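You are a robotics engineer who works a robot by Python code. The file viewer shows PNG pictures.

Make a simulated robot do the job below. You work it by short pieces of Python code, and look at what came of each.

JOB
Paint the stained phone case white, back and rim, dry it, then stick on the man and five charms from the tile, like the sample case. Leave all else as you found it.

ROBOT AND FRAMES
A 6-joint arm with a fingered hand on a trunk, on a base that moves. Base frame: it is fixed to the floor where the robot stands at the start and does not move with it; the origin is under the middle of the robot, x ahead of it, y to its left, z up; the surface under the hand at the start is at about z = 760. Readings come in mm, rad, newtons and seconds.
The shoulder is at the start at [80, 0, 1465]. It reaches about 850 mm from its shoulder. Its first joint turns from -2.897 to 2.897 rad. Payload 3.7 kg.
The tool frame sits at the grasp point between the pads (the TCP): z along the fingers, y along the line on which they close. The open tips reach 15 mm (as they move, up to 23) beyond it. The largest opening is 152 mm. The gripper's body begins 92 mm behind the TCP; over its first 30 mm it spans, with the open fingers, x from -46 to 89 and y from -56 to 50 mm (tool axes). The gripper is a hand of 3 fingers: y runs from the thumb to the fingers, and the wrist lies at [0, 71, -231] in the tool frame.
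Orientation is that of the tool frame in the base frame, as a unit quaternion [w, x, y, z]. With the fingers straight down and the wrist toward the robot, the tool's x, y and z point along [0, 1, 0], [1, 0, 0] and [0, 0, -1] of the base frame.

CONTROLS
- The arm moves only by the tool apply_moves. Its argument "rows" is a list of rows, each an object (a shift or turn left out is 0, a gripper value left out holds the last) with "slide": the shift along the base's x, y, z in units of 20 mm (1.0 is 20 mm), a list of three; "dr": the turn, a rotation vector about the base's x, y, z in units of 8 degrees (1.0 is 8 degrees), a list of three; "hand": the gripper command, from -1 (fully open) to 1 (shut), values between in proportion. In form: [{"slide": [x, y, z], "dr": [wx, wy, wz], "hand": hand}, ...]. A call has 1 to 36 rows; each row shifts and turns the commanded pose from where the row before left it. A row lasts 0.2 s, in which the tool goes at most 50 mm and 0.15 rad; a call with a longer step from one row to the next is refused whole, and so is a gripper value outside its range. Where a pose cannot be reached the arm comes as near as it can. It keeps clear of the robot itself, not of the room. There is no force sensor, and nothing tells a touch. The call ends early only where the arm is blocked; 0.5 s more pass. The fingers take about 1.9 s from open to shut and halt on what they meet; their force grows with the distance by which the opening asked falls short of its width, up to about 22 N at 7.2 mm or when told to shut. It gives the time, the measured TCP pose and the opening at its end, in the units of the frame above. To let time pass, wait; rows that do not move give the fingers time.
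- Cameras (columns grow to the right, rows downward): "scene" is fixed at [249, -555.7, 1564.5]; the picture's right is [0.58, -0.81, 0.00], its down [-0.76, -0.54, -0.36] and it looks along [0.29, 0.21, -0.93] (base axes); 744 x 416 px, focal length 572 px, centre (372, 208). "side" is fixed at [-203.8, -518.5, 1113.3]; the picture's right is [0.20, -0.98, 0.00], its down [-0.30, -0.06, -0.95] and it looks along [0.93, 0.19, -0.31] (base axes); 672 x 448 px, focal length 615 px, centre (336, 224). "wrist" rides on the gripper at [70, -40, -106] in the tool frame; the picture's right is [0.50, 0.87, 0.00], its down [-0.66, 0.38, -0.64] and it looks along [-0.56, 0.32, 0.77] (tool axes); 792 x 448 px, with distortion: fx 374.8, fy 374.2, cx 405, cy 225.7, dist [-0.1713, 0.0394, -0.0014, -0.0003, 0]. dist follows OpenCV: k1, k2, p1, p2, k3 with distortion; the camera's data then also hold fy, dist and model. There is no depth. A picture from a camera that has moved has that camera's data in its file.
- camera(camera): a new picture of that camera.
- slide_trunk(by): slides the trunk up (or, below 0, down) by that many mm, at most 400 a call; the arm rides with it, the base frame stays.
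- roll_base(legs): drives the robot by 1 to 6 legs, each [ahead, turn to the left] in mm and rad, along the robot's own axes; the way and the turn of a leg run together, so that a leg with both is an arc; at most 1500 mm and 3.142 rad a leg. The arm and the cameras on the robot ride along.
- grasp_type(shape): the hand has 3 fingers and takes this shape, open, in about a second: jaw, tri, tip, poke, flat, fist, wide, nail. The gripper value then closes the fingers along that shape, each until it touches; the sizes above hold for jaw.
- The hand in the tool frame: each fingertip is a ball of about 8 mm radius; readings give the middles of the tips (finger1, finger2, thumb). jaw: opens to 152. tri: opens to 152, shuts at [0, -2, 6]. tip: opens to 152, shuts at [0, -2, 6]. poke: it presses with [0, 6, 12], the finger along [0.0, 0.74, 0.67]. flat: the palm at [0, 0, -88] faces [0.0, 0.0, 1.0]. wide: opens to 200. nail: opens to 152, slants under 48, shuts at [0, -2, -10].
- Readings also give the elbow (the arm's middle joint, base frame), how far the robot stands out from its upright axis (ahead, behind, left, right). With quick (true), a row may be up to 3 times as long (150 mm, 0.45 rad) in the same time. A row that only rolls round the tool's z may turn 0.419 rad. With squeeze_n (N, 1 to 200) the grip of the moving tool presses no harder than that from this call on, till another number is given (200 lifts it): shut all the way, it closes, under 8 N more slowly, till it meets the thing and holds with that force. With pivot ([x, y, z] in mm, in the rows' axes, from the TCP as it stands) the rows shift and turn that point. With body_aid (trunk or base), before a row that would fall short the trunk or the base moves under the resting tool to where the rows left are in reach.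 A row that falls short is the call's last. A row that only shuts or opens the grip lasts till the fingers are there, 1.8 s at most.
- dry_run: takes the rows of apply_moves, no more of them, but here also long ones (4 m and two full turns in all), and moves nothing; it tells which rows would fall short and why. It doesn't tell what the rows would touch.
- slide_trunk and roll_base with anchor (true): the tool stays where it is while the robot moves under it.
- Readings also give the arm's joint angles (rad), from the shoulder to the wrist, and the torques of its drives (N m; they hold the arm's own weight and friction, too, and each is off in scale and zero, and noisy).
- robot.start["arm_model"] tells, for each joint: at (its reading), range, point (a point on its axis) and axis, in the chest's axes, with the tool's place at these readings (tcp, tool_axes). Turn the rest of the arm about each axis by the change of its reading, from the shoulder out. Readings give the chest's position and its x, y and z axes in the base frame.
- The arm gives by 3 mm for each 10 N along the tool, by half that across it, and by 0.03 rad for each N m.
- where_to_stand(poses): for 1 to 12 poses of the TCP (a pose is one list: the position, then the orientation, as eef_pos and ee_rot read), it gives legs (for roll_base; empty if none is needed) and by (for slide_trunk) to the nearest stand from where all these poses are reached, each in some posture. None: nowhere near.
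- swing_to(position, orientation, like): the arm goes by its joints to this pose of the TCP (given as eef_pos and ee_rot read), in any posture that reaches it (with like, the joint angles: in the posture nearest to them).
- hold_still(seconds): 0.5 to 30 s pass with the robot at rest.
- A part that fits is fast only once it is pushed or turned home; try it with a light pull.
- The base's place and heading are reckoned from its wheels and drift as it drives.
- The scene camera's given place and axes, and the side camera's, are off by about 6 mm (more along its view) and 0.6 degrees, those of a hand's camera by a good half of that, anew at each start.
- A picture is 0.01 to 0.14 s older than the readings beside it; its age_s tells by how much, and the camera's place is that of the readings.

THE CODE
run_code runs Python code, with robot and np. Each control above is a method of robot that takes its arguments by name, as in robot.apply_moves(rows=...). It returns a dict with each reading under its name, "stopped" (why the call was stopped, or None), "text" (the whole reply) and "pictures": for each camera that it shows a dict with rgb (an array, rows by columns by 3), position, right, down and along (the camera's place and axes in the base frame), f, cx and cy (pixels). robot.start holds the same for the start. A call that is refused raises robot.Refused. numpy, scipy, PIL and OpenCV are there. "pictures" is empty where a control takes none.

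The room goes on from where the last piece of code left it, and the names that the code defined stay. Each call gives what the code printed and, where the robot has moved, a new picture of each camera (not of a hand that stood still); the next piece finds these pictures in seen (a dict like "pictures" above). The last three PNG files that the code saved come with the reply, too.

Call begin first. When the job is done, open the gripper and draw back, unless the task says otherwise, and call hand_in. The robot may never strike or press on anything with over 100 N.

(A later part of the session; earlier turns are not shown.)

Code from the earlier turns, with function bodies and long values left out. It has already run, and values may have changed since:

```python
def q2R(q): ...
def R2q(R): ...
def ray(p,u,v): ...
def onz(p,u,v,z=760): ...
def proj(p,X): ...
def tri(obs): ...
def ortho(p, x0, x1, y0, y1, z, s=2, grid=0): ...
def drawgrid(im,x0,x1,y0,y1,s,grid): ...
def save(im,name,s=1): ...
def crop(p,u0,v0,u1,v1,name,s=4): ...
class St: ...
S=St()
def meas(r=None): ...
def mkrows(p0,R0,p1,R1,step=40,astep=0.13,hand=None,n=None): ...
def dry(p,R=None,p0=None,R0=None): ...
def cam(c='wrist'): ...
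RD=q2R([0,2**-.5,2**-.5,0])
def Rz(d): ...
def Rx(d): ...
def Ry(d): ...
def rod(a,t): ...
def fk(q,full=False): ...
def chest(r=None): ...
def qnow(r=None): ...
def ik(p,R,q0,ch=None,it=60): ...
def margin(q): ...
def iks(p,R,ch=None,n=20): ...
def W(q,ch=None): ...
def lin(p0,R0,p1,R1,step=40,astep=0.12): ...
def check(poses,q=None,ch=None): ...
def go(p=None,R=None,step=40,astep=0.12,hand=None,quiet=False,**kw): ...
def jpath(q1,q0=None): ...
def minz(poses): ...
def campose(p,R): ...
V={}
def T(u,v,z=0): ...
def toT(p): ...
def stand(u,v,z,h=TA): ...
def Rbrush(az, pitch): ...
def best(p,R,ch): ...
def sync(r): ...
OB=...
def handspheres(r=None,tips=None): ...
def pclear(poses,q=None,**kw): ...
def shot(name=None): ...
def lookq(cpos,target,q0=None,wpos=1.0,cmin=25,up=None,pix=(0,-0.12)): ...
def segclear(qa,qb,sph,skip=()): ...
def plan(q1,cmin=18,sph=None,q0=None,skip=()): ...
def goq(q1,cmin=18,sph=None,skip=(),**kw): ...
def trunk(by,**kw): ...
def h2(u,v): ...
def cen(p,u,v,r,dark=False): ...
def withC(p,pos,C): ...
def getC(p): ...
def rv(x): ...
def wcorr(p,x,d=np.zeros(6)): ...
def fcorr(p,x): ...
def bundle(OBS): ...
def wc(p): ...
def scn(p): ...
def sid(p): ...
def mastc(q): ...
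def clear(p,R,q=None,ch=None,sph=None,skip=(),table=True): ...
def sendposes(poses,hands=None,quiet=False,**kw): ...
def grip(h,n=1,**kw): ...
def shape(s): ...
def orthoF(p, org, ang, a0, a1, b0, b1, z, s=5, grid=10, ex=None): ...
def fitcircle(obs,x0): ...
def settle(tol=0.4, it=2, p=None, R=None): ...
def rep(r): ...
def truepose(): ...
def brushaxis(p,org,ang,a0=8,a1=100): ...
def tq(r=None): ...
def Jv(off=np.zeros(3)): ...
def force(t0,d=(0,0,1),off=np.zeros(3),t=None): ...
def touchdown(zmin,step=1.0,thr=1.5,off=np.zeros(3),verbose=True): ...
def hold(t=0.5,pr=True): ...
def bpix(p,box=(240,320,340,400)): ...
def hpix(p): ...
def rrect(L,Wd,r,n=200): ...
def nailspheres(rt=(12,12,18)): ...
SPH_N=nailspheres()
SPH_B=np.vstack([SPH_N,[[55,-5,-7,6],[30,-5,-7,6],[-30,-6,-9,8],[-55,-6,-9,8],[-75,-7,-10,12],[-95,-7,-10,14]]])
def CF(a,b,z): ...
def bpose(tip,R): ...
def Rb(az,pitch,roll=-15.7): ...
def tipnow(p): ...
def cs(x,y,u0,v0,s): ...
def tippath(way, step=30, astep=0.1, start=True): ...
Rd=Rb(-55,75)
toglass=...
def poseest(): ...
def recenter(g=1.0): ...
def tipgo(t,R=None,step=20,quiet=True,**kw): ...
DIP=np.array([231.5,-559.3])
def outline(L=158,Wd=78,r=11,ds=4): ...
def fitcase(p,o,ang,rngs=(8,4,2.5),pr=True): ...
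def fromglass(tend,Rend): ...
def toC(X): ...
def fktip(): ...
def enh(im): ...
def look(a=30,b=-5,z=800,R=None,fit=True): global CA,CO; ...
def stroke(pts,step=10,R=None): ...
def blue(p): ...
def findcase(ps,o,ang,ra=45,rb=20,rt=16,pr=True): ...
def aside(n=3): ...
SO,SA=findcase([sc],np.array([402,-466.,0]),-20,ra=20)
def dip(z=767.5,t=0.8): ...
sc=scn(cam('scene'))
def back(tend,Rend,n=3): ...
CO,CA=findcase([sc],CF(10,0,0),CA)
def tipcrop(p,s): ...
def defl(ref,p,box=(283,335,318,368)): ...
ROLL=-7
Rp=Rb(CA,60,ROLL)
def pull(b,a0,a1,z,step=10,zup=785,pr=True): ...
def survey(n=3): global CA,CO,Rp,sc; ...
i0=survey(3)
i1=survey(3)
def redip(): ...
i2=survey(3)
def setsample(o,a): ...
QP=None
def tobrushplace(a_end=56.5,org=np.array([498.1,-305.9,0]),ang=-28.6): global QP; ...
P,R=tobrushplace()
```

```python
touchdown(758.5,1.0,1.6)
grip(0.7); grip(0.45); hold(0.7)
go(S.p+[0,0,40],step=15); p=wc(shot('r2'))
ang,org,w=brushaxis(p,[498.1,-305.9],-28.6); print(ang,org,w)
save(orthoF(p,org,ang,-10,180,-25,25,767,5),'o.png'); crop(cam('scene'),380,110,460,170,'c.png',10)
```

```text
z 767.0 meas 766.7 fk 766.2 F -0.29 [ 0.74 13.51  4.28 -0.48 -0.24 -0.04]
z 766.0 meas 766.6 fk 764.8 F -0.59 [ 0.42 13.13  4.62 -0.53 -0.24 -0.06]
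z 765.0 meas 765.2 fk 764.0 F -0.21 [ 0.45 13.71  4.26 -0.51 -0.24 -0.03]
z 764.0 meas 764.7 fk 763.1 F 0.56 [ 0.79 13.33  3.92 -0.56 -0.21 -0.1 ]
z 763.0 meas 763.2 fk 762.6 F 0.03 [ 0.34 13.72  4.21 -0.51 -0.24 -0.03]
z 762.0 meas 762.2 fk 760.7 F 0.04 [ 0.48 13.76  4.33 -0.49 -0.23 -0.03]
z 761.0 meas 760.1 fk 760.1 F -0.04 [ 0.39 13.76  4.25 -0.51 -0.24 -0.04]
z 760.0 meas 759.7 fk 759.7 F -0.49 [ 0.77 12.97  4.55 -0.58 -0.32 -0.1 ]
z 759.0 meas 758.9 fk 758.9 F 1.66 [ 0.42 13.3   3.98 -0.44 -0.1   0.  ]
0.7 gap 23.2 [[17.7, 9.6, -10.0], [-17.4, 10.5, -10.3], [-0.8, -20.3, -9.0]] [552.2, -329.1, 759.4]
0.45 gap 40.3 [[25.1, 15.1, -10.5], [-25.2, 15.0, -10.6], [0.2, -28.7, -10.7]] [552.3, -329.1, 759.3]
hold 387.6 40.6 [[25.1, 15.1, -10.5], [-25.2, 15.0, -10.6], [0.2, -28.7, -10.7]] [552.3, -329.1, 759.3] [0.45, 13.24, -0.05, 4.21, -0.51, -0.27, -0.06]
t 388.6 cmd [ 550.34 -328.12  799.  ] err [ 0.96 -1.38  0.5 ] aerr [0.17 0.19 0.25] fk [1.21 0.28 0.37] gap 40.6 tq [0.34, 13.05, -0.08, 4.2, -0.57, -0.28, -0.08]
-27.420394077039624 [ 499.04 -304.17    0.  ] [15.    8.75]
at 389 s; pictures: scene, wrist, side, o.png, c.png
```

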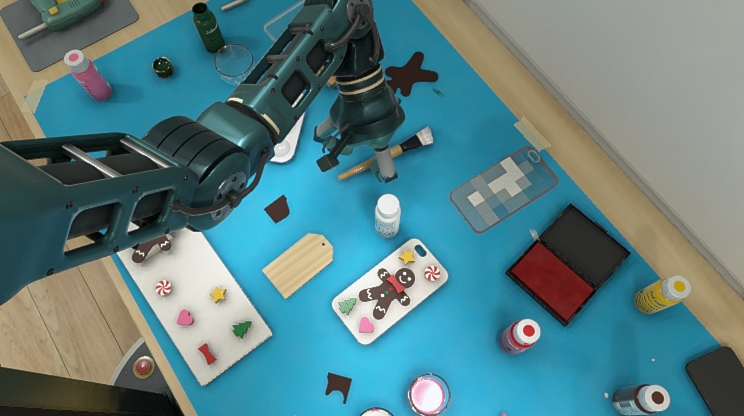

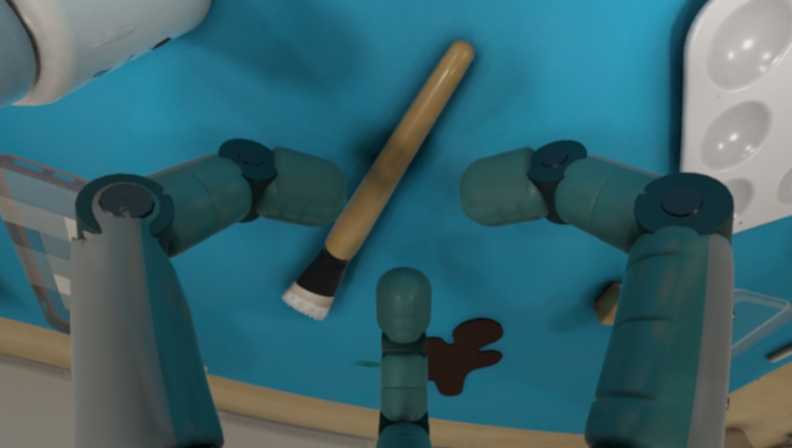

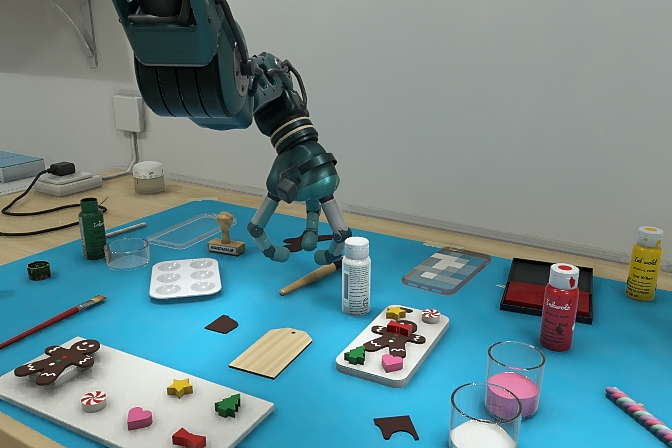

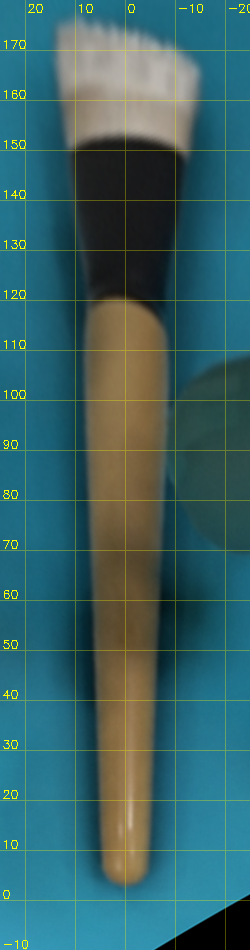

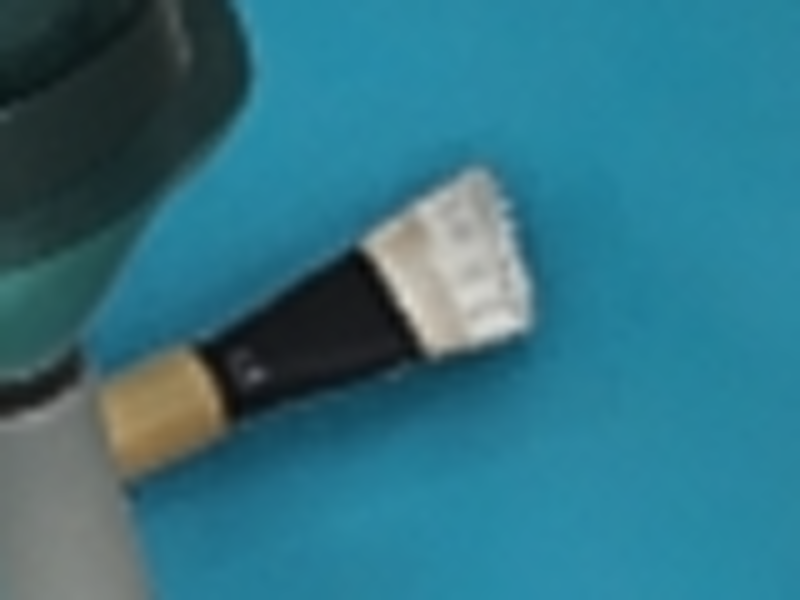

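```python
def graspbrush(org,ang,a):
    R=Rz(90+ang)@RD; P=org+a*Rz(ang)[:,0]+6*R[:,1]
    go([P[0],P[1],785],R,step=12); recenter(0.6); go([P[0],P[1],764],step=8)
    touchdown(755,1.0,2.2,verbose=False); print('z',S.p[2],S.last['eef_pos'])
    grip(1.0,squeeze_n=5); hold(); hold(); shot('bg2')
    go(S.p+[0,0,8],step=8); grip(1.0,squeeze_n=10); hold(1); return shot('bg3')
p=graspbrush(org,ang,77)
crop(p,240,280,360,400,'a.png',7)
```

```text
t 389.6 cmd [ 570.15 -334.3   785.  ] err [ 1.85 -0.3  -1.  ] aerr [ 0.08  0.33 -0.01] fk [ 1.29  0.55 -0.94] gap 40.6 tq [0.47, 14.36, -0.05, 4.23, -0.48, -0.19, -0.02]
recenter [ 1.95  0.44 -0.93]
t 390.6 cmd [ 570.15 -334.3   764.  ] err [ 0.25 -0.6   0.8 ] aerr [ 0.08  0.33 -0.01] fk [-1.18 -0.98 -0.19] gap 40.6 tq [0.7, 13.93, -0.02, 4.48, -0.6, -0.37, -0.11]
z 757.0 [571.8, -334.5, 757.6]
1.0 gap 30.8 [[19.4, 10.0, -10.8], [-19.7, 11.0, -10.1], [-0.5, -23.0, -10.3]] [571.4, -334.3, 757.3]
hold 394.7 19.6 [[15.4, 8.0, -9.4], [-14.9, 8.8, -10.3], [0.2, -18.7, -10.1]] [571.3, -334.4, 757.5] [0.27, 13.82, -0.03, 4.05, -0.32, -0.19, -0.1]
hold 395.2 18.4 [[14.0, 7.8, -10.0], [-12.0, 6.5, -10.8], [-0.1, -19.9, -9.9]] [571.4, -334.2, 757.1] [0.65, 13.76, -0.06, 3.79, -0.45, -0.19, -0.02]
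t 395.9 cmd [ 570.15 -334.3   765.  ] err [-0.65 -1.2  -0.6 ] aerr [-0.03  0.36 -0.01] fk [-1.41 -0.51 -0.52] gap 16.8 tq [0.49, 14.75, -0.01, 3.95, -0.52, -0.2, -0.02]
1.0 gap 15.4 [[9.8, 6.0, -12.2], [-10.5, 5.9, -11.4], [0.1, -19.1, -9.4]] [569.7, -335.4, 764.3]
hold 397.6 14.9 [[9.8, 6.0, -12.2], [-9.7, 5.1, -12.4], [0.3, -20.0, -10.7]] [569.7, -335.4, 764.3] [0.52, 14.14, -0.06, 4.21, -0.54, -0.28, -0.07]
at 398 s; pictures: scene, wrist, side, a.png
```

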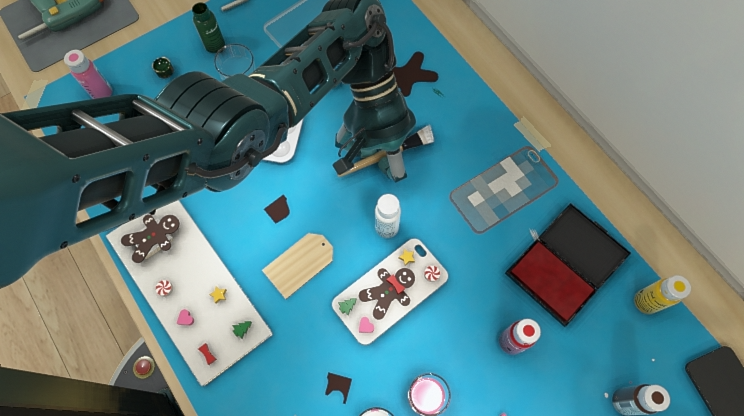

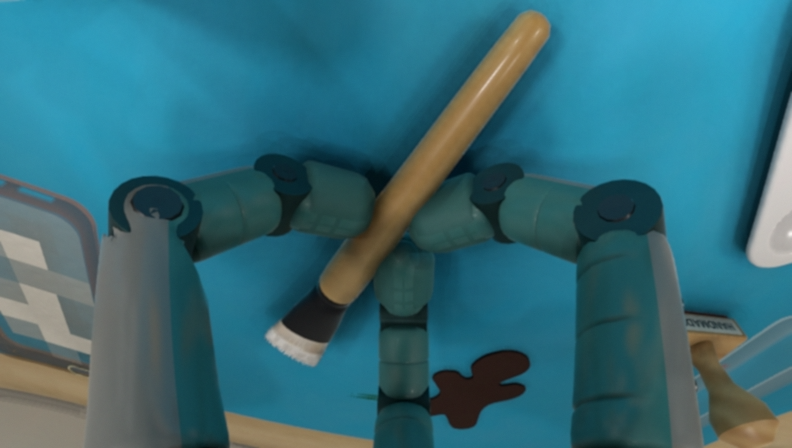

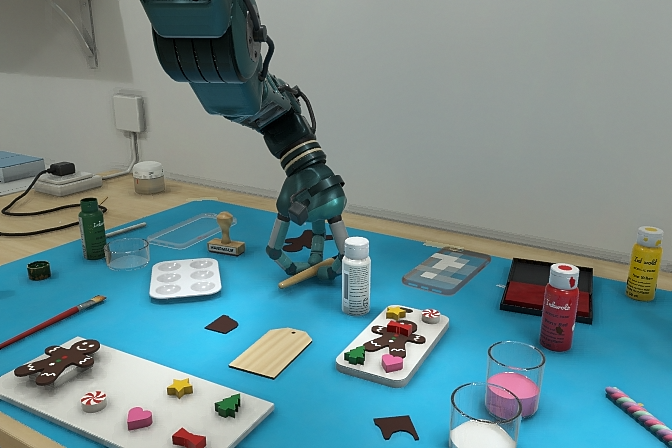

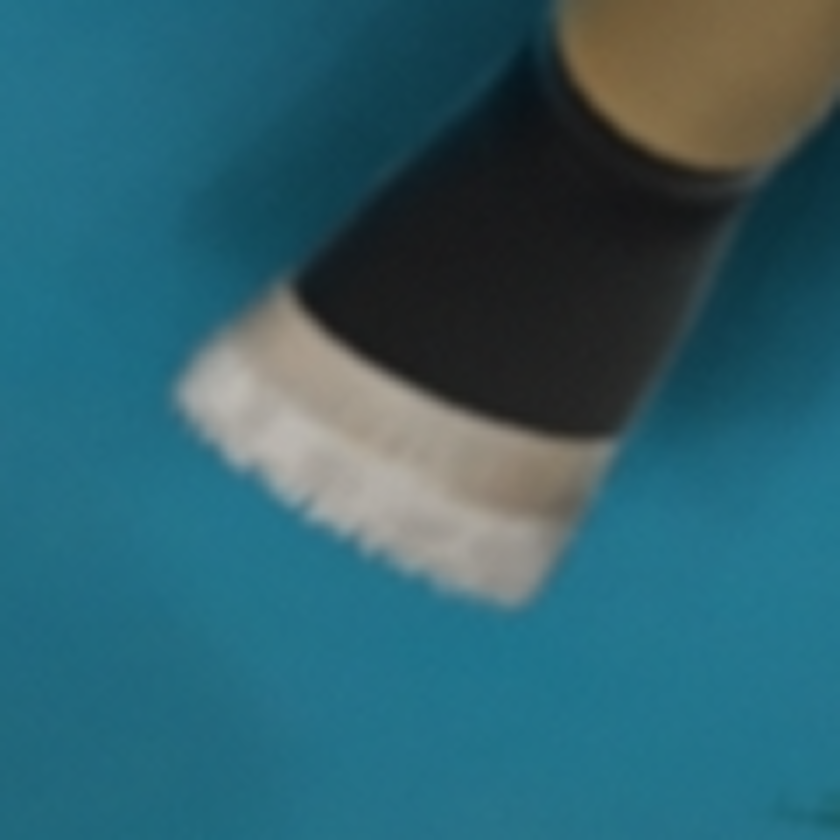

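```python
LONG=np.array([-95.5,6.5,-11.]); SHORT=np.array([-88,-20.8,-9.5]); TIP=(LONG+SHORT)/2
SPH_B=np.vstack([SPH_N,[[70,-5,-7,6],[50,-5,-7,6],[30,-5,-7,6],[-30,-6,-9,8],[-45,-6,-9,8],[-62,-7,-10,12],[-80,-7,-10,14]]])
def topaint():
    go([S.p[0],S.p[1],800],step=15); trunk(70)
    goq(QP,cmin=30,sph=SPH_B); trunk(-100)
topaint(); aside(3); hold(0.5)
p=shot(); s=cam('side'); save(tipcrop(p,s),'a.png')
```

```text
t 398.6 cmd [ 570.15 -334.3   800.  ] err [ 0.15 -0.5   0.9 ] aerr [-0.03  0.36  0.01] fk [-0.88 -0.66  0.71] gap 14.3 tq [0.77, 14.02, -0.07, 4.16, -0.63, -0.29, -0.09]
trunk [58.9, -270.0, 1422.9] [569.6, -334.3, 871.1] None
t 406.7 cmd [ 683.58 -534.78 1024.26] err [ 0.82 -2.02 -0.46] aerr [-0.16  0.02 -0.17] fk [ 0.56 -0.3  -1.49] gap 14.8 tq [0.17, 12.2, -0.05, 5.35, 0.66, 0.64, -0.25]
trunk [58.5, -269.7, 1324.3] [685.1, -535.0, 923.5] None
hold 412.1 14.7 [[9.8, 6.0, -12.2], [-10.3, 6.3, -10.7], [-0.3, -19.6, -10.4]] [374.4, -549.4, 916.6] [0.34, 2.9, -0.02, 5.15, 0.91, 0.4, -0.2]
at 412 s; pictures: scene, wrist, side, a.png
```

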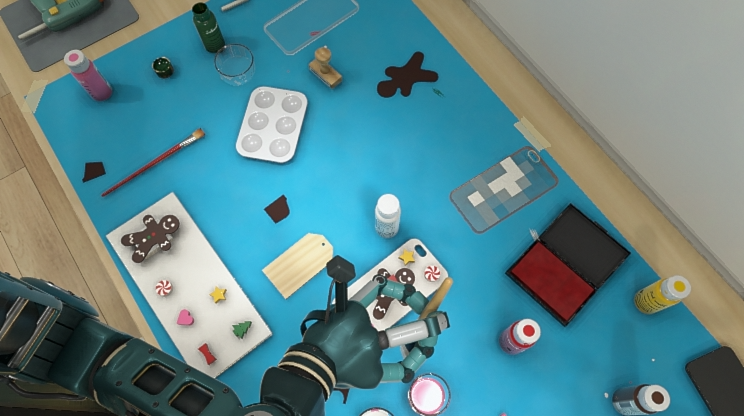

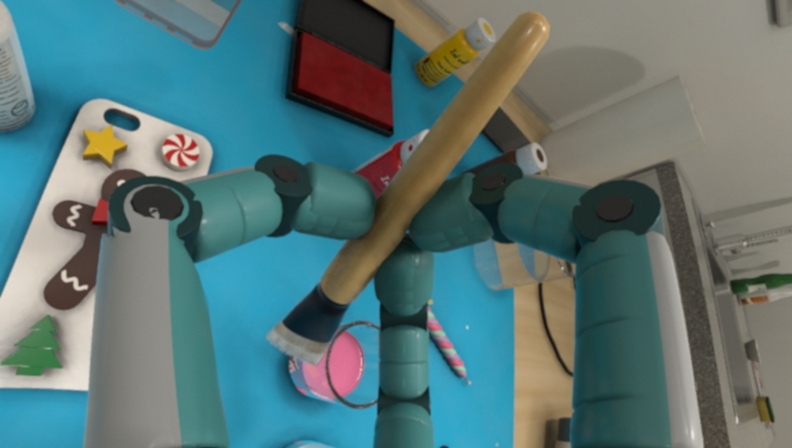

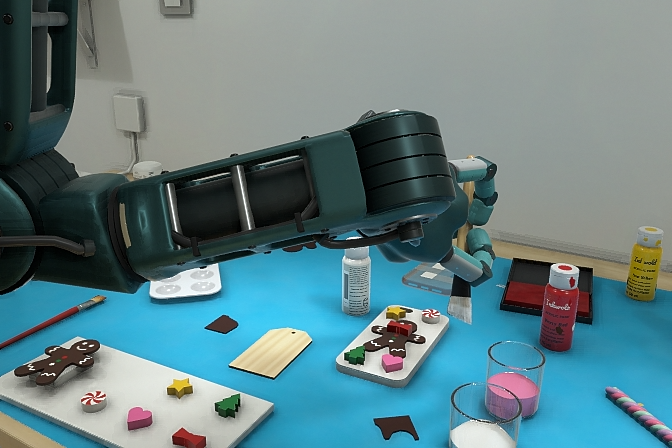

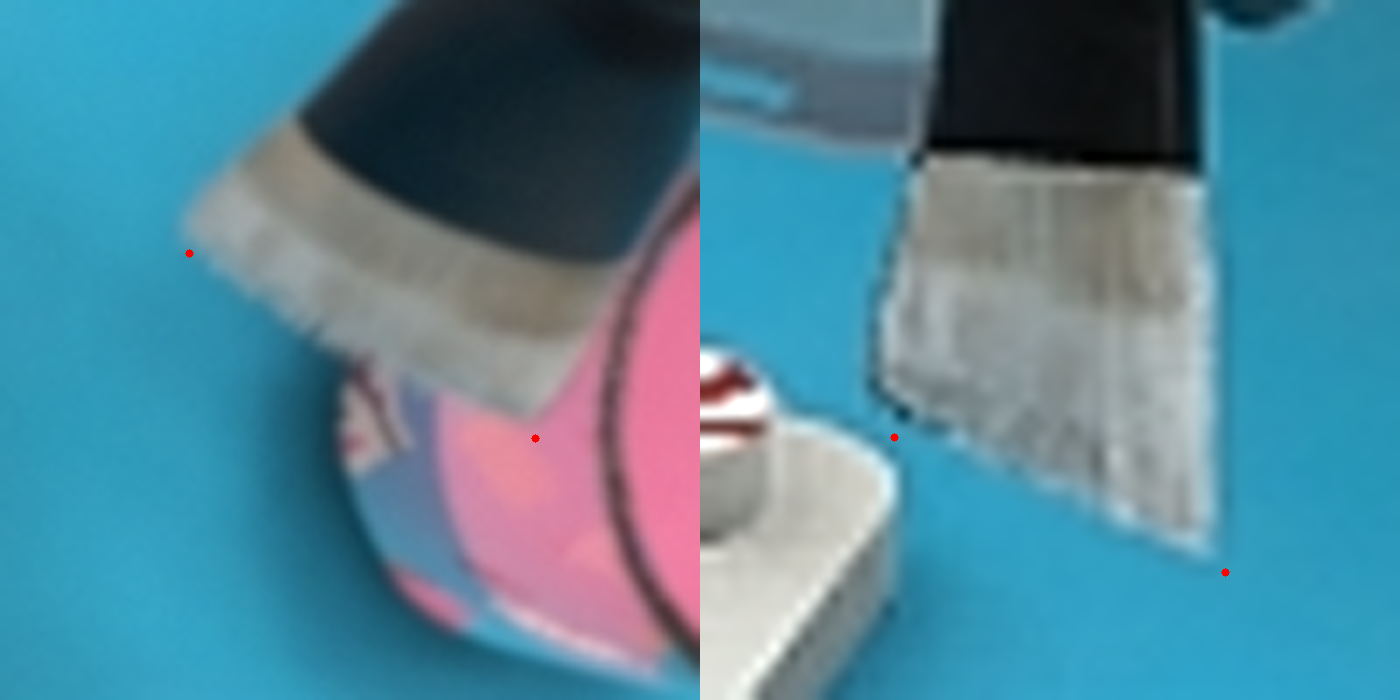

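```python
uv=proj(sid(s),tipnow(p))[0].astype(int); o=[]
for n,a,b in [('long',cs(530,416,240,305,7),cs(1214-700,558,uv[0]-25,uv[1]-35,14)),('short',cs(178,228,240,305,7),cs(875-700,395,uv[0]-25,uv[1]-35,14))]:
    X,e=tri([(wc(p),*a),(sid(s),*b)]); print(n,X,e,p['TR'].T@(X-p['Tp']),S.R.T@(X-S.p)); o.append(p['TR'].T@(X-p['Tp']))
LONG,SHORT=o; TIP=(LONG+SHORT)/2
from scipy.optimize import brentq
ROLL=brentq(lambda r:(Rb(0,60,r)@(LONG-SHORT))[2],-40,20); print('roll',ROLL,TIP)
pd=bpose([*DIP,769],Rd); print(clear(*pd,sph=SPH_N))
_defl=defl
def defl(ref,p): return _defl(ref,p,(286,323,322,354))
def redip():
    tipgo(toglass[3][0],Rd,step=30); dip(769,0.8)
    tipgo([*DIP,835],Rd,step=20); tipgo(*toglass[2],step=30)
```

```text
long [ 322.   -548.58  835.66] [0.47303071891649084, 0.26741744311540083] [-94.51   5.39 -10.18] [-94.89   4.03 -12.01]
short [ 339.49 -525.17  836.99] [0.16151503465763134, 0.08941424731037464] [-85.08 -22.3   -9.74] [-85.48 -23.66 -11.68]
roll -18.29558591866287 [-89.79  -8.46  -9.96]
(1.8, 'whiteg', 12)
at 412 s; pictures: none, as the robot has not moved
```

```python
def glassclear(p,R):
    ax=np.array([70,-5,-7.])-TIP; ax/=np.linalg.norm(ax); e=(LONG-SHORT)/np.linalg.norm(LONG-SHORT); e2=np.cross(np.cross(ax,e),ax); e2/=np.linalg.norm(e2)
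    B=[[*LONG,2],[*SHORT,2]]
    for d,hw,r in [(12,10,4),(22,7.5,4.5),(35,4,6),(50,0,8),(65,0,8.3),(80,0,8)]:
        for sg in (1,-1): B.append([*(TIP+ax*d+sg*hw*e2),r])
    o=[]
    for sp in (np.array(B),SPH_N):
        C=p+sp[:,:3]@R.T; rr=np.hypot(C[:,0]-236.5,C[:,1]+560.5)
        o.append((np.hypot(np.maximum(0,np.abs(rr-27.5)-1.5),np.maximum(0,C[:,2]-811))-sp[:,3]).min())
    return o
res=[]
for pitch in (55,60,65,70,75):
    for roll in (-25,-18,-10,-3):
        R=Rb(-55,pitch,roll)
        for dx in range(-12,13,2):
            for dy in range(-12,13,2):
                c=np.min([glassclear(*bpose([236.5+dx,-560.5+dy,z],R)) for z in (770,790,805)],0); res.append((round(min(c[0],c[1]-2),1),pitch,roll,dx,dy,c.round(1)))
res.sort(key=lambda x:-x[0]); print(*res[:6],sep='\n')
print(glassclear(*bpose([*DIP,769],Rd)))
```

```text
(np.float64(3.6), 75, -3, -6, -2, array([3.6, 5.7]))
(np.float64(3.5), 75, -3, -8, 4, array([3.5, 5.5]))
(np.float64(3.4), 75, -3, -6, 0, array([4.4, 5.4]))
(np.float64(3.3), 75, -10, -8, 10, array([3.6, 5.3]))
(np.float64(3.3), 75, -3, -8, 6, array([3.7, 5.3]))
(np.float64(3.2), 75, -10, -8, 12, array([3.2, 5.5]))
[np.float64(5.489264761463968), np.float64(2.1366878162167)]
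at 412 s; pictures: none, as the robot has not moved
```

```python
res=[]
for pitch in (50,60,70,76,82,88):
    for roll in (-10,-3,4,10,16):
        R=Rb(-55,pitch,roll)
        for dx in range(-14,13,2):
            for dy in range(-12,15,2):
                c=np.min([glassclear(*bpose([236.5+dx,-560.5+dy,z],R)) for z in (772,790,805)],0); res.append((round(float(min(c[0],c[1]-1)),1),pitch,roll,dx,dy,c.round(1)))
res.sort(key=lambda x:-x[0]); print(*res[:8],sep='\n')
_,pi_,ro_,dx,dy,_=res[0]; R=Rb(-55,pi_,ro_); pp,_=bpose([236.5+dx,-560.5+dy,772],R); q,e=ik(pp,R,[1.4,-0.45,1.9,1.2,-1.5,0]); print(q,e,mastc(q),clear(pp,R,q,sph=SPH_N,skip=('whiteg',)))
```

```text
(6.9, 88, 10, -4, 2, array([6.9, 8.1]))
(6.8, 88, 10, -4, 4, array([7.7, 7.8]))
(6.7, 82, 10, -6, 6, array([6.7, 7.9]))
(6.6, 82, 10, -6, 8, array([6.7, 7.6]))
(6.5, 88, 4, -6, 6, array([6.7, 7.5]))
(6.5, 88, 10, -4, 6, array([8.1, 7.5]))
(6.4, 88, 4, -6, 4, array([6.4, 7.6]))
(6.4, 88, 4, -6, 8, array([6.7, 7.4]))
[ 1.86 -0.27  1.45  1.51 -1.95 -0.23] 1.5057114775403503e-06 61.423782151867115 (28.3, 'table', 34)
at 412 s; pictures: none, as the robot has not moved
```

```python
Rd=Rb(-58,82,9); DIP=np.array([230.5,-554.5]); toglass[3]=(np.array([*DIP,835.]),Rd)
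print(np.min([glassclear(*bpose([*DIP,z],Rd)) for z in (772,780,790,805,815)],0))
ps=tippath([toglass[3]]); print(check(ps),pclear(ps,sph=SPH_N)); sendposes(ps); recenter(0.8)
for z in [815,795,783,777,774,772]:
    tipgo([*DIP,z],step=10); p=shot(); print(z,tipnow(p),tq())
s=cam('side'); crop(s,400,280,560,448,'s.png',5); hold(0.6)
tipgo([*DIP,800],step=10); tipgo([*DIP,835]); tipgo(*toglass[2],step=30)
```

```text
[6.41 7.87]
(True, (0.14965241387325134, array([ 1.83, -0.4 ,  1.89,  1.54, -1.86,  0.13]))) (42.2, 'mast', 0)
t 414.2 cmd [ 223.17 -585.04  920.13] err [-1.87  1.24 -1.13] aerr [ 0.03  0.15 -0.1 ] fk [-1.69  1.71 -1.53] gap 14.7 tq [0.14, 0.29, -0.02, 4.85, 1.07, 0.03, -0.19]
recenter [-1.58  1.39 -1.21]
815 [ 231.03 -554.8   815.98] [ 0.32  0.93  4.84  1.01 -0.1  -0.19]
795 [ 232.02 -554.54  795.5 ] [ 0.65  1.16  4.76  0.98 -0.25 -0.18]
783 [ 231.68 -553.57  783.79] [ 0.47  0.91  4.62  1.02 -0.24 -0.18]
777 [ 230.39 -554.24  778.16] [ 0.48  1.11  4.58  1.02 -0.26 -0.18]
774 [ 230.66 -554.8   774.93] [ 0.11  1.62  4.16  0.96 -0.22 -0.26]
772 [ 231.27 -553.81  773.25] [ 0.54  1.53  4.46  1.03 -0.3  -0.21]
hold 419.8 14.7 [[9.8, 6.0, -12.2], [-10.3, 6.3, -10.7], [-0.3, -19.6, -10.4]] [222.6, -586.0, 858.8] [0.5, 1.2, 0.03, 4.33, 1.04, -0.3, -0.24]
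at 424 s; pictures: scene, wrist, side, s.png
```

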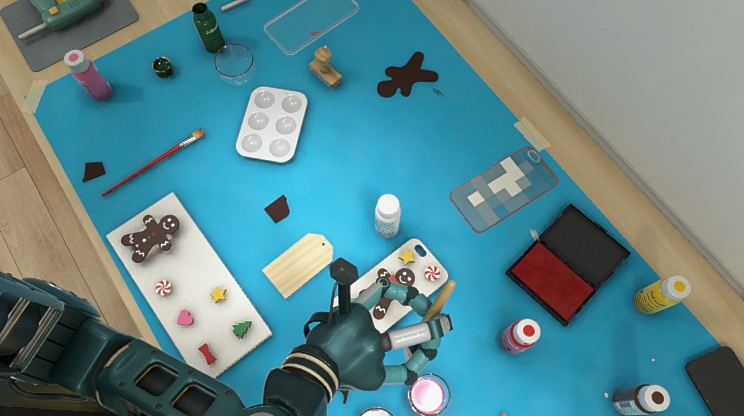

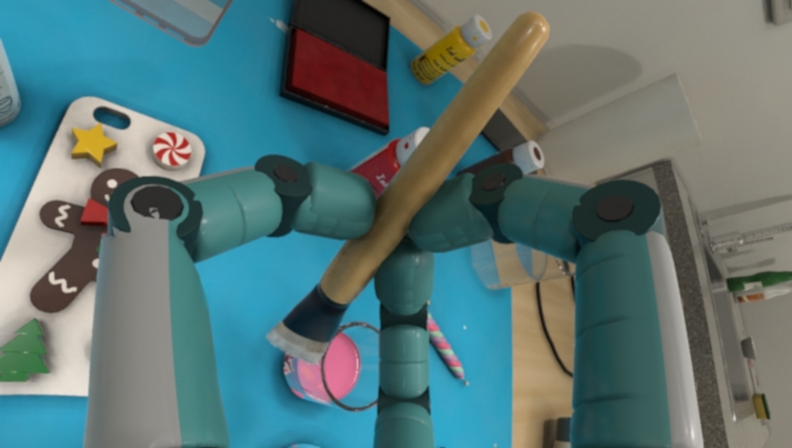

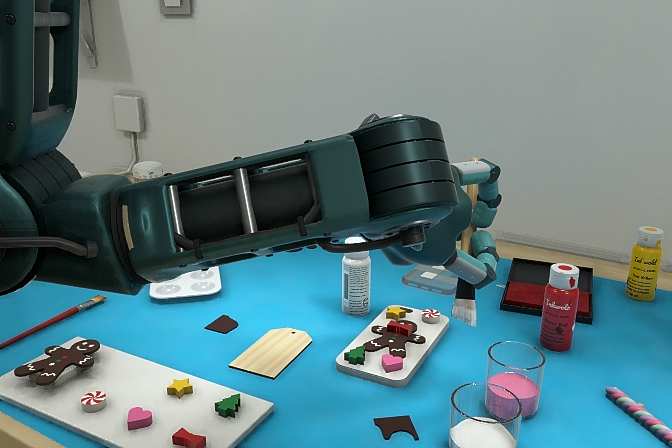

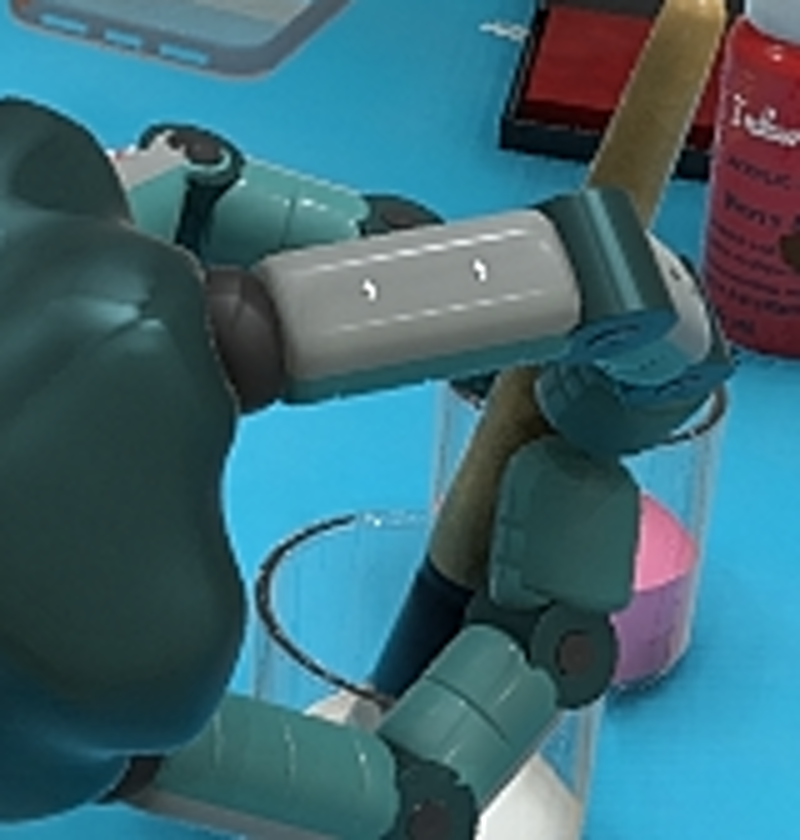

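```python
def redip():
    tipgo(toglass[3][0],Rd,step=30); tipgo([*DIP,815]); recenter(0.6); tipgo([*DIP,785],step=12); tipgo([*DIP,771],step=7); robot.hold_still(seconds=0.8)
    tipgo([*DIP,800],step=10); tipgo([*DIP,835]); tipgo(*toglass[2],step=30)
def probe(a,b,z0=774):
    tipgo(CF(a,b,779),Rp); tipgo(CF(a,b,z0+1)); ref=shot()
    for z in np.arange(z0,762,-1.0):
        tipgo(CF(a,b,z)); p=shot(); d=defl(ref,p)
        if np.linalg.norm(d)>1.6: break
    print('probe cmd',z,'fk',round(fktip()[2],1),'defl',d); tipgo(CF(a,b,778)); return z+np.linalg.norm(d)/2.5
Rp=Rb(CA,60,ROLL); back(CF(-60,-20,790),Rp); recenter(0.5)
zc=probe(-60,-20)
pull(-29,-72,72,zc-2.7,step=24)
i3=survey(3); save(np.hstack([i2,i3]),'o.png'); print(S.last['fingertips'])
```

```text
recenter [ 0.31 -0.72 -1.  ]
probe cmd 767.0 fk 767.6 defl [-0.75  2.5 ]
end [ 73.06 -29.04 765.69] [ 0.34 -0.05 -0.03] defl [-2.25 10.  ] gap 14.7
case [ 635.14 -523.99    0.  ] -21.1 moved [3.19 0.6  0.  ] 1.1
[[9.4, 5.8, -10.8], [-9.0, 5.3, -10.8], [0.1, -19.2, -11.0]]
at 444 s; pictures: scene, wrist, side, o.png
```

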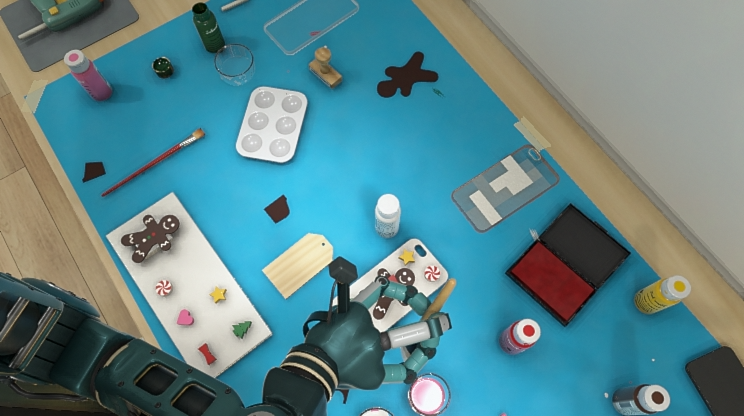

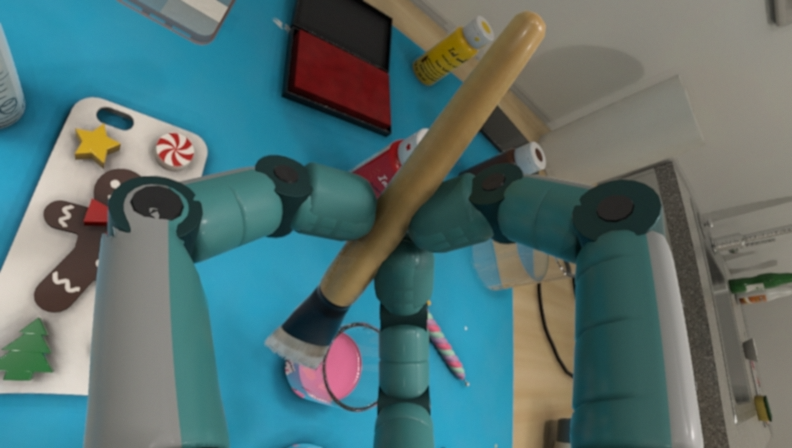

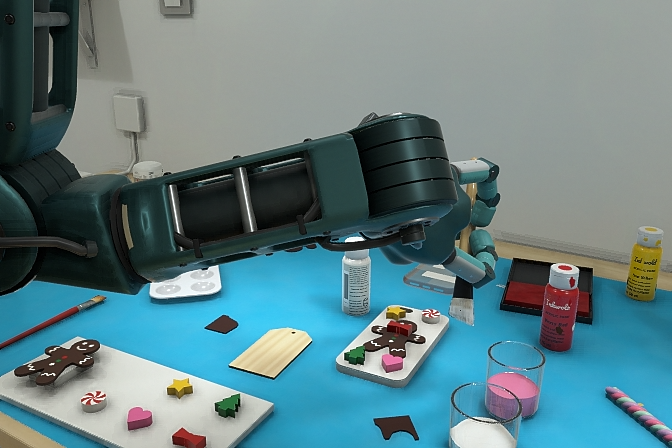

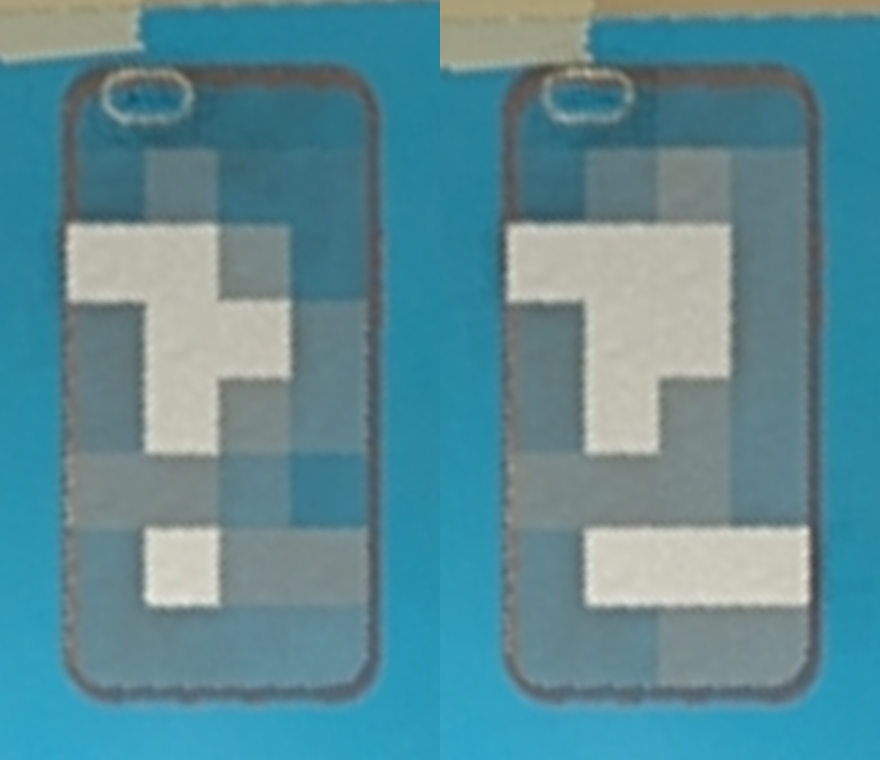

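```python
Rp=Rb(CA,60,ROLL+22); print(Rp@(LONG-TIP))
back(CF(-60,-39,790),Rp); recenter(0.5)
zc=probe(-60,-40)
pull(-40,-66,66,zc-2.3,step=24)
i4=survey(3); save(np.hstack([i3,i4]),'o.png'); print(S.last['fingertips'])
tipgo(*toglass[3]); tipgo([*DIP,850]); crop(cam('scene'),435,135,575,245,'c.png',7)
```

```text
[ -7.65 -11.53  -4.74]
recenter [ 0.77 -1.51  1.3 ]
probe cmd 766.0 fk 766.0 defl [-1.5   3.75]
Traceback (most recent call last):
  File "code73", line 5, in <module>
    pull(-40,-66,66,zc-2.3,step=24)
    ~~~~^^^^^^^^^^^^^^^^^^^^^^^^^^^
  File "code62", line 8, in pull
    ps=tippath(way,step=step); c=pclear(ps,sph=SPH_N); ok,i=check(ps); assert ok and c[0]>6,(i,c)
                                                                              ^^^^^^^^^^^^^
AssertionError: ((7, 8, np.float64(0.046), array([ 0.33,  0.71,  0.47,  1.38, -0.97,  0.17])), (24.9, 'ink2', 12))
at 456 s; pictures: scene, wrist, side
```

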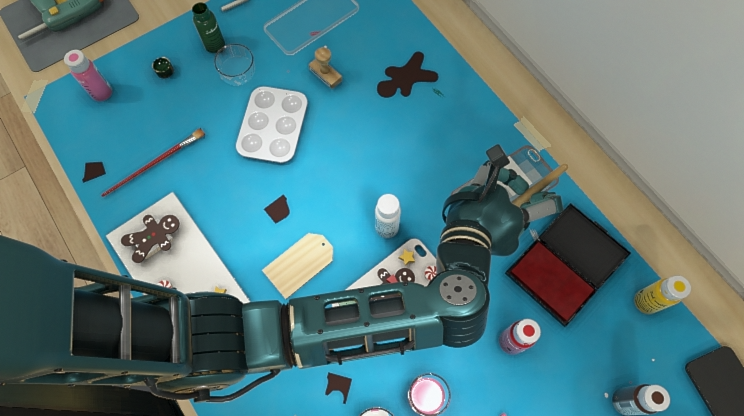

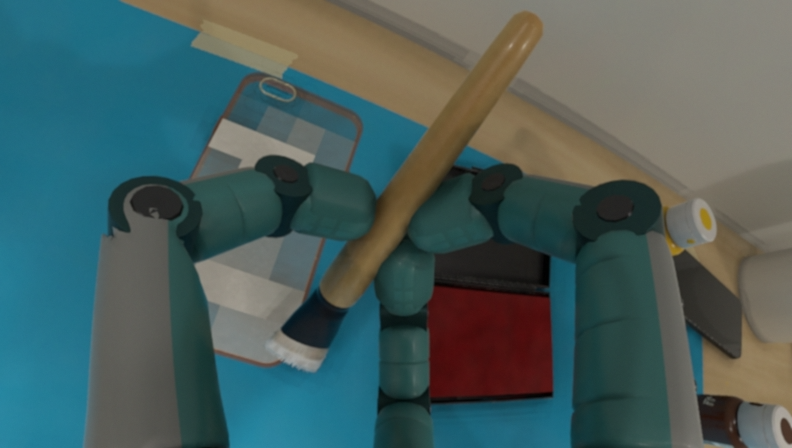

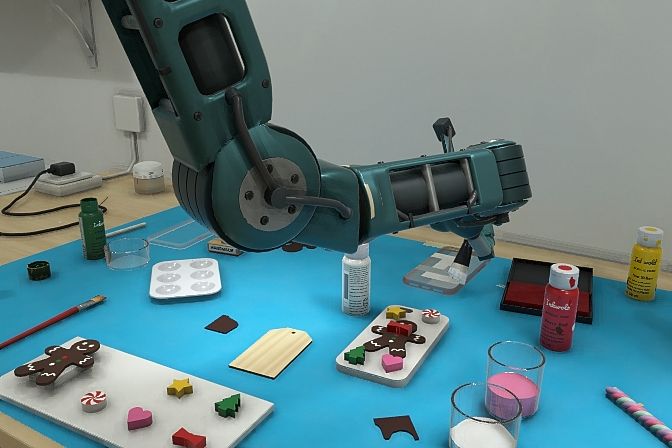

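```python
pull(-38,-66,30,zc-1.8,step=24)
i4=survey(4); save(np.hstack([i3,i4]),'o.png'); print(S.last['fingertips'])
crop(sc,435,135,575,245,'c.png',7)
```

```text
end [ 29.5  -37.29 766.39] [ 0.67 -0.14 -0.16] defl [0.   1.75] gap 15.1
case [ 636.77 -523.31    0.  ] -21.0 moved [1.28 1.22 0.  ] 0.1
[[9.2, 5.1, -11.1], [-8.8, 5.3, -11.8], [0.1, -19.2, -11.0]]
at 464 s; pictures: scene, wrist, side, o.png, c.png
```

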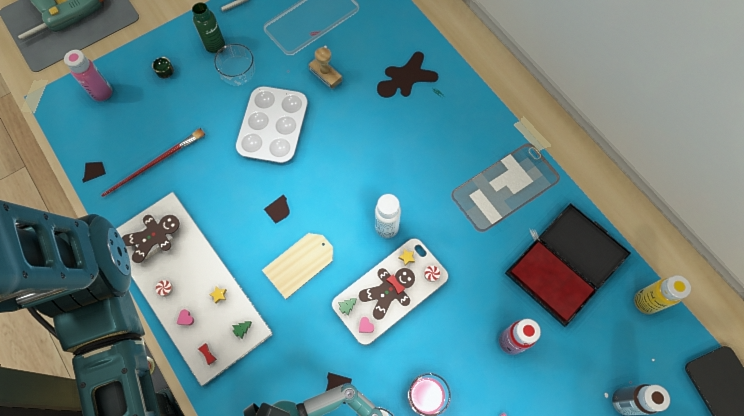

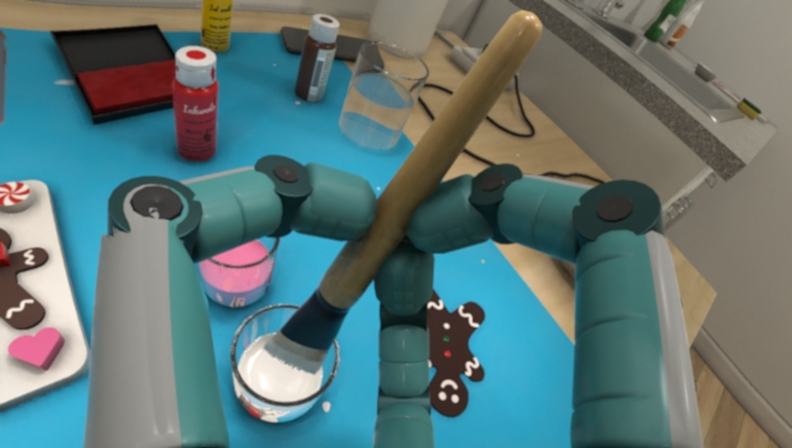

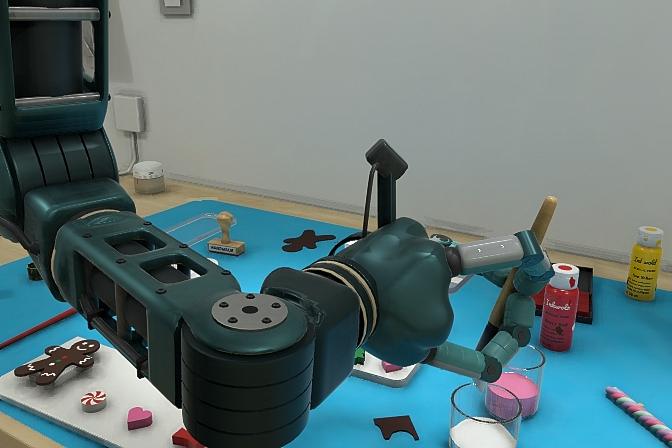

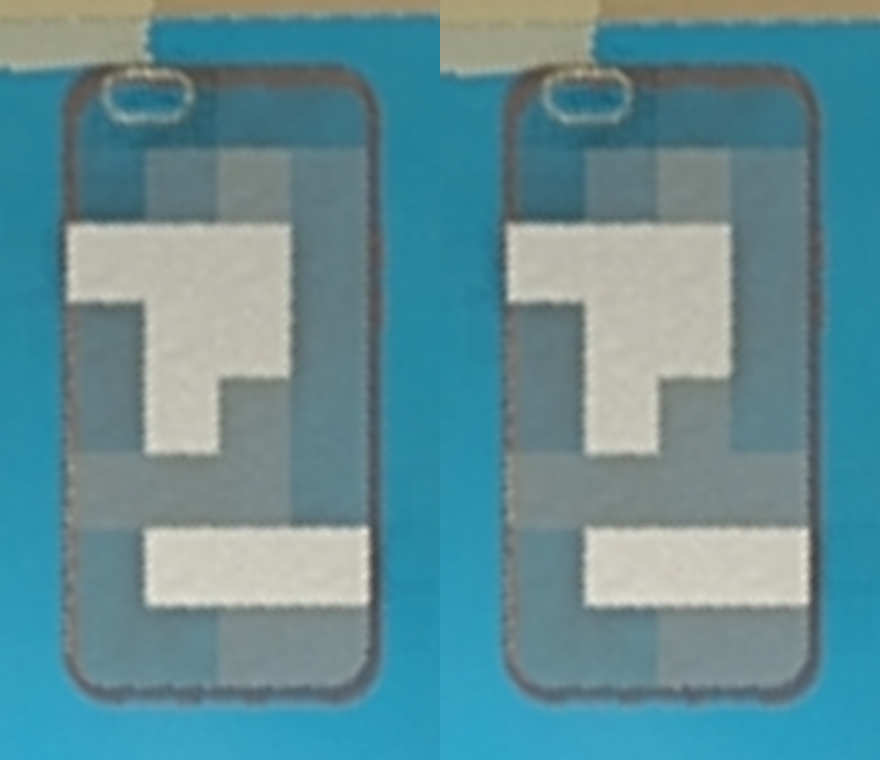

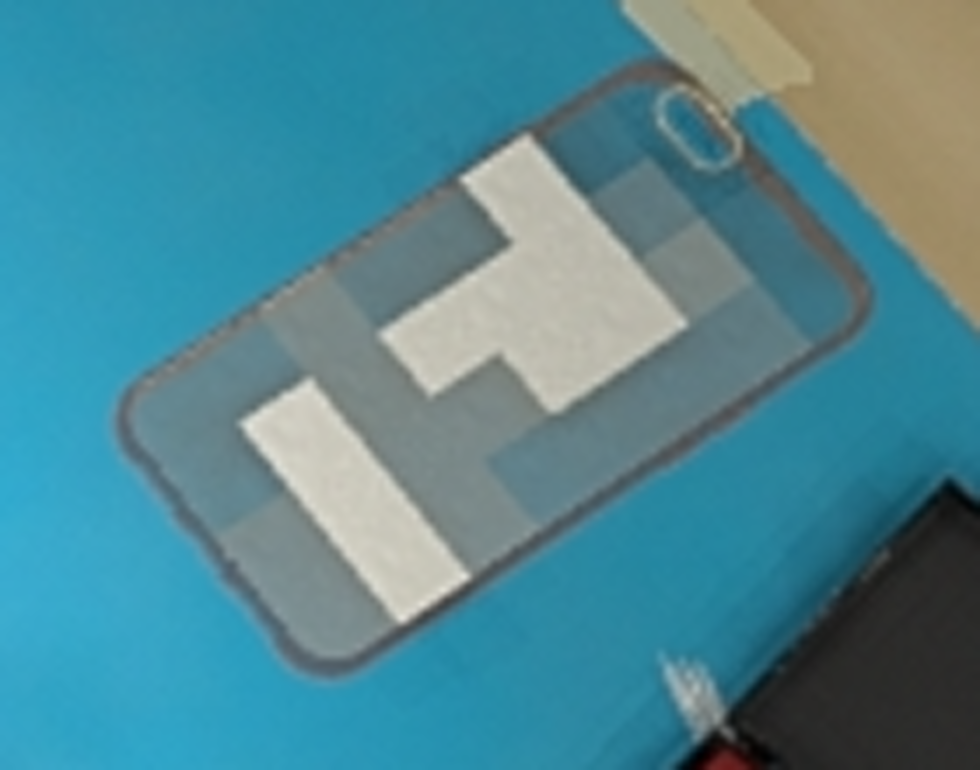

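```python
trunk(-15); redip()
Rp=Rb(CA,60,ROLL); back(CF(60,5,790),Rp); recenter(0.5)
zc=probe(66,5)
def push(b,a0,a1,z,step=10):
    tipgo(CF(a0,b,779),Rp,step=30); ref=shot()
    way=[(CF(a0,b,772),Rp),(CF(a0-1,b,z),Rp),(CF(a1,b,z),Rp)]
    ps=tippath(way,step=step); c=pclear(ps,sph=SPH_N); ok,i=check(ps); assert ok and c[0]>6,(i,c)
    sendposes(ps,quiet=True); p=shot(); d=defl(ref,p); print('end',toC(fktip()),tq()[3:],'defl',d,'gap',S.last['finger_gap'])
    tipgo(CF(a1,b,785)); return d
push(5,72,27,zc-1.3,step=15)
i5=survey(3); save(np.hstack([i4,i5]),'o.png')
```

```text
trunk [57.8, -270.7, 1311.4] [223.5, -585.6, 906.2] None
recenter [-0.31 -0.51  0.23]
recenter [-1.27  3.02 -0.39]
probe cmd 766.0 fk 766.9 defl [-0.25  2.25]
end [ 26.75   4.99 764.49] [ 0.59  0.38 -0.18] defl [-1.  4.] gap 14.3
case [ 607.06 -517.89    0.  ] -17.4 moved [-29.68  -5.57   0.  ] 3.5
at 490 s; pictures: scene, wrist, side, o.png
```

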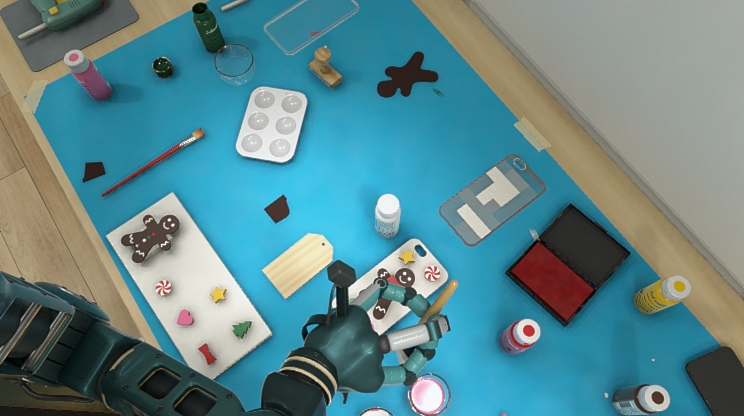

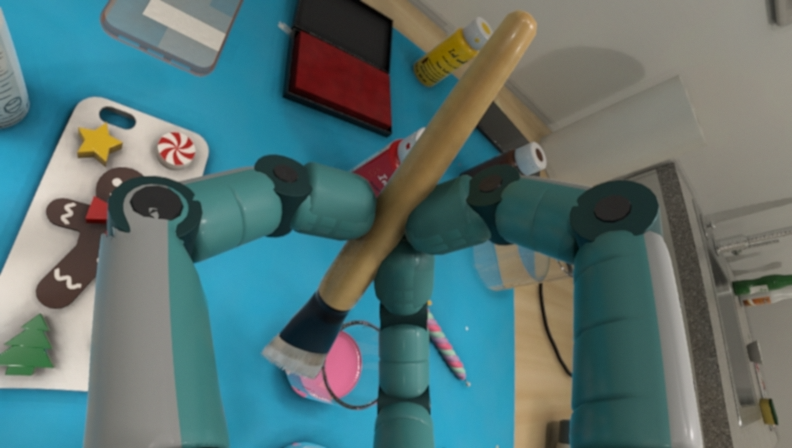

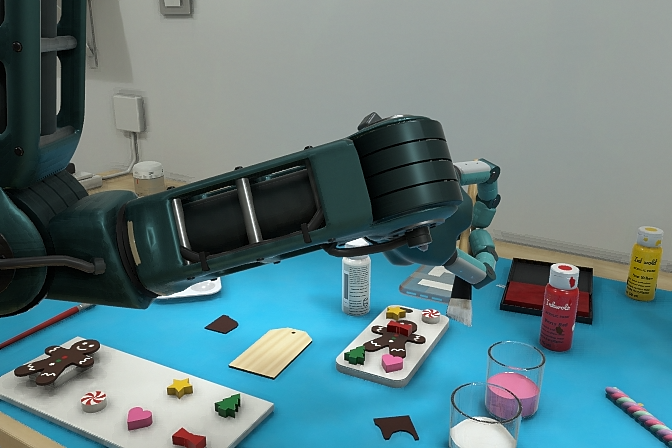

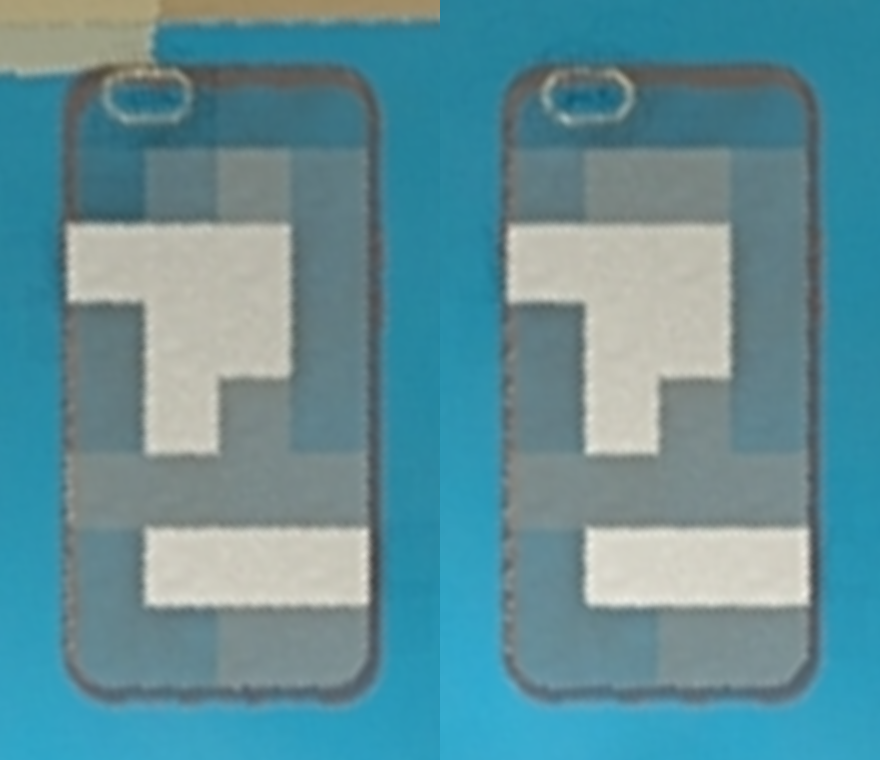

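```python
p=shot(); s=cam('side'); save(tipcrop(p,s),'a.png')
V['tref']=p
```

```text
at 490 s; pictures: a.png
```

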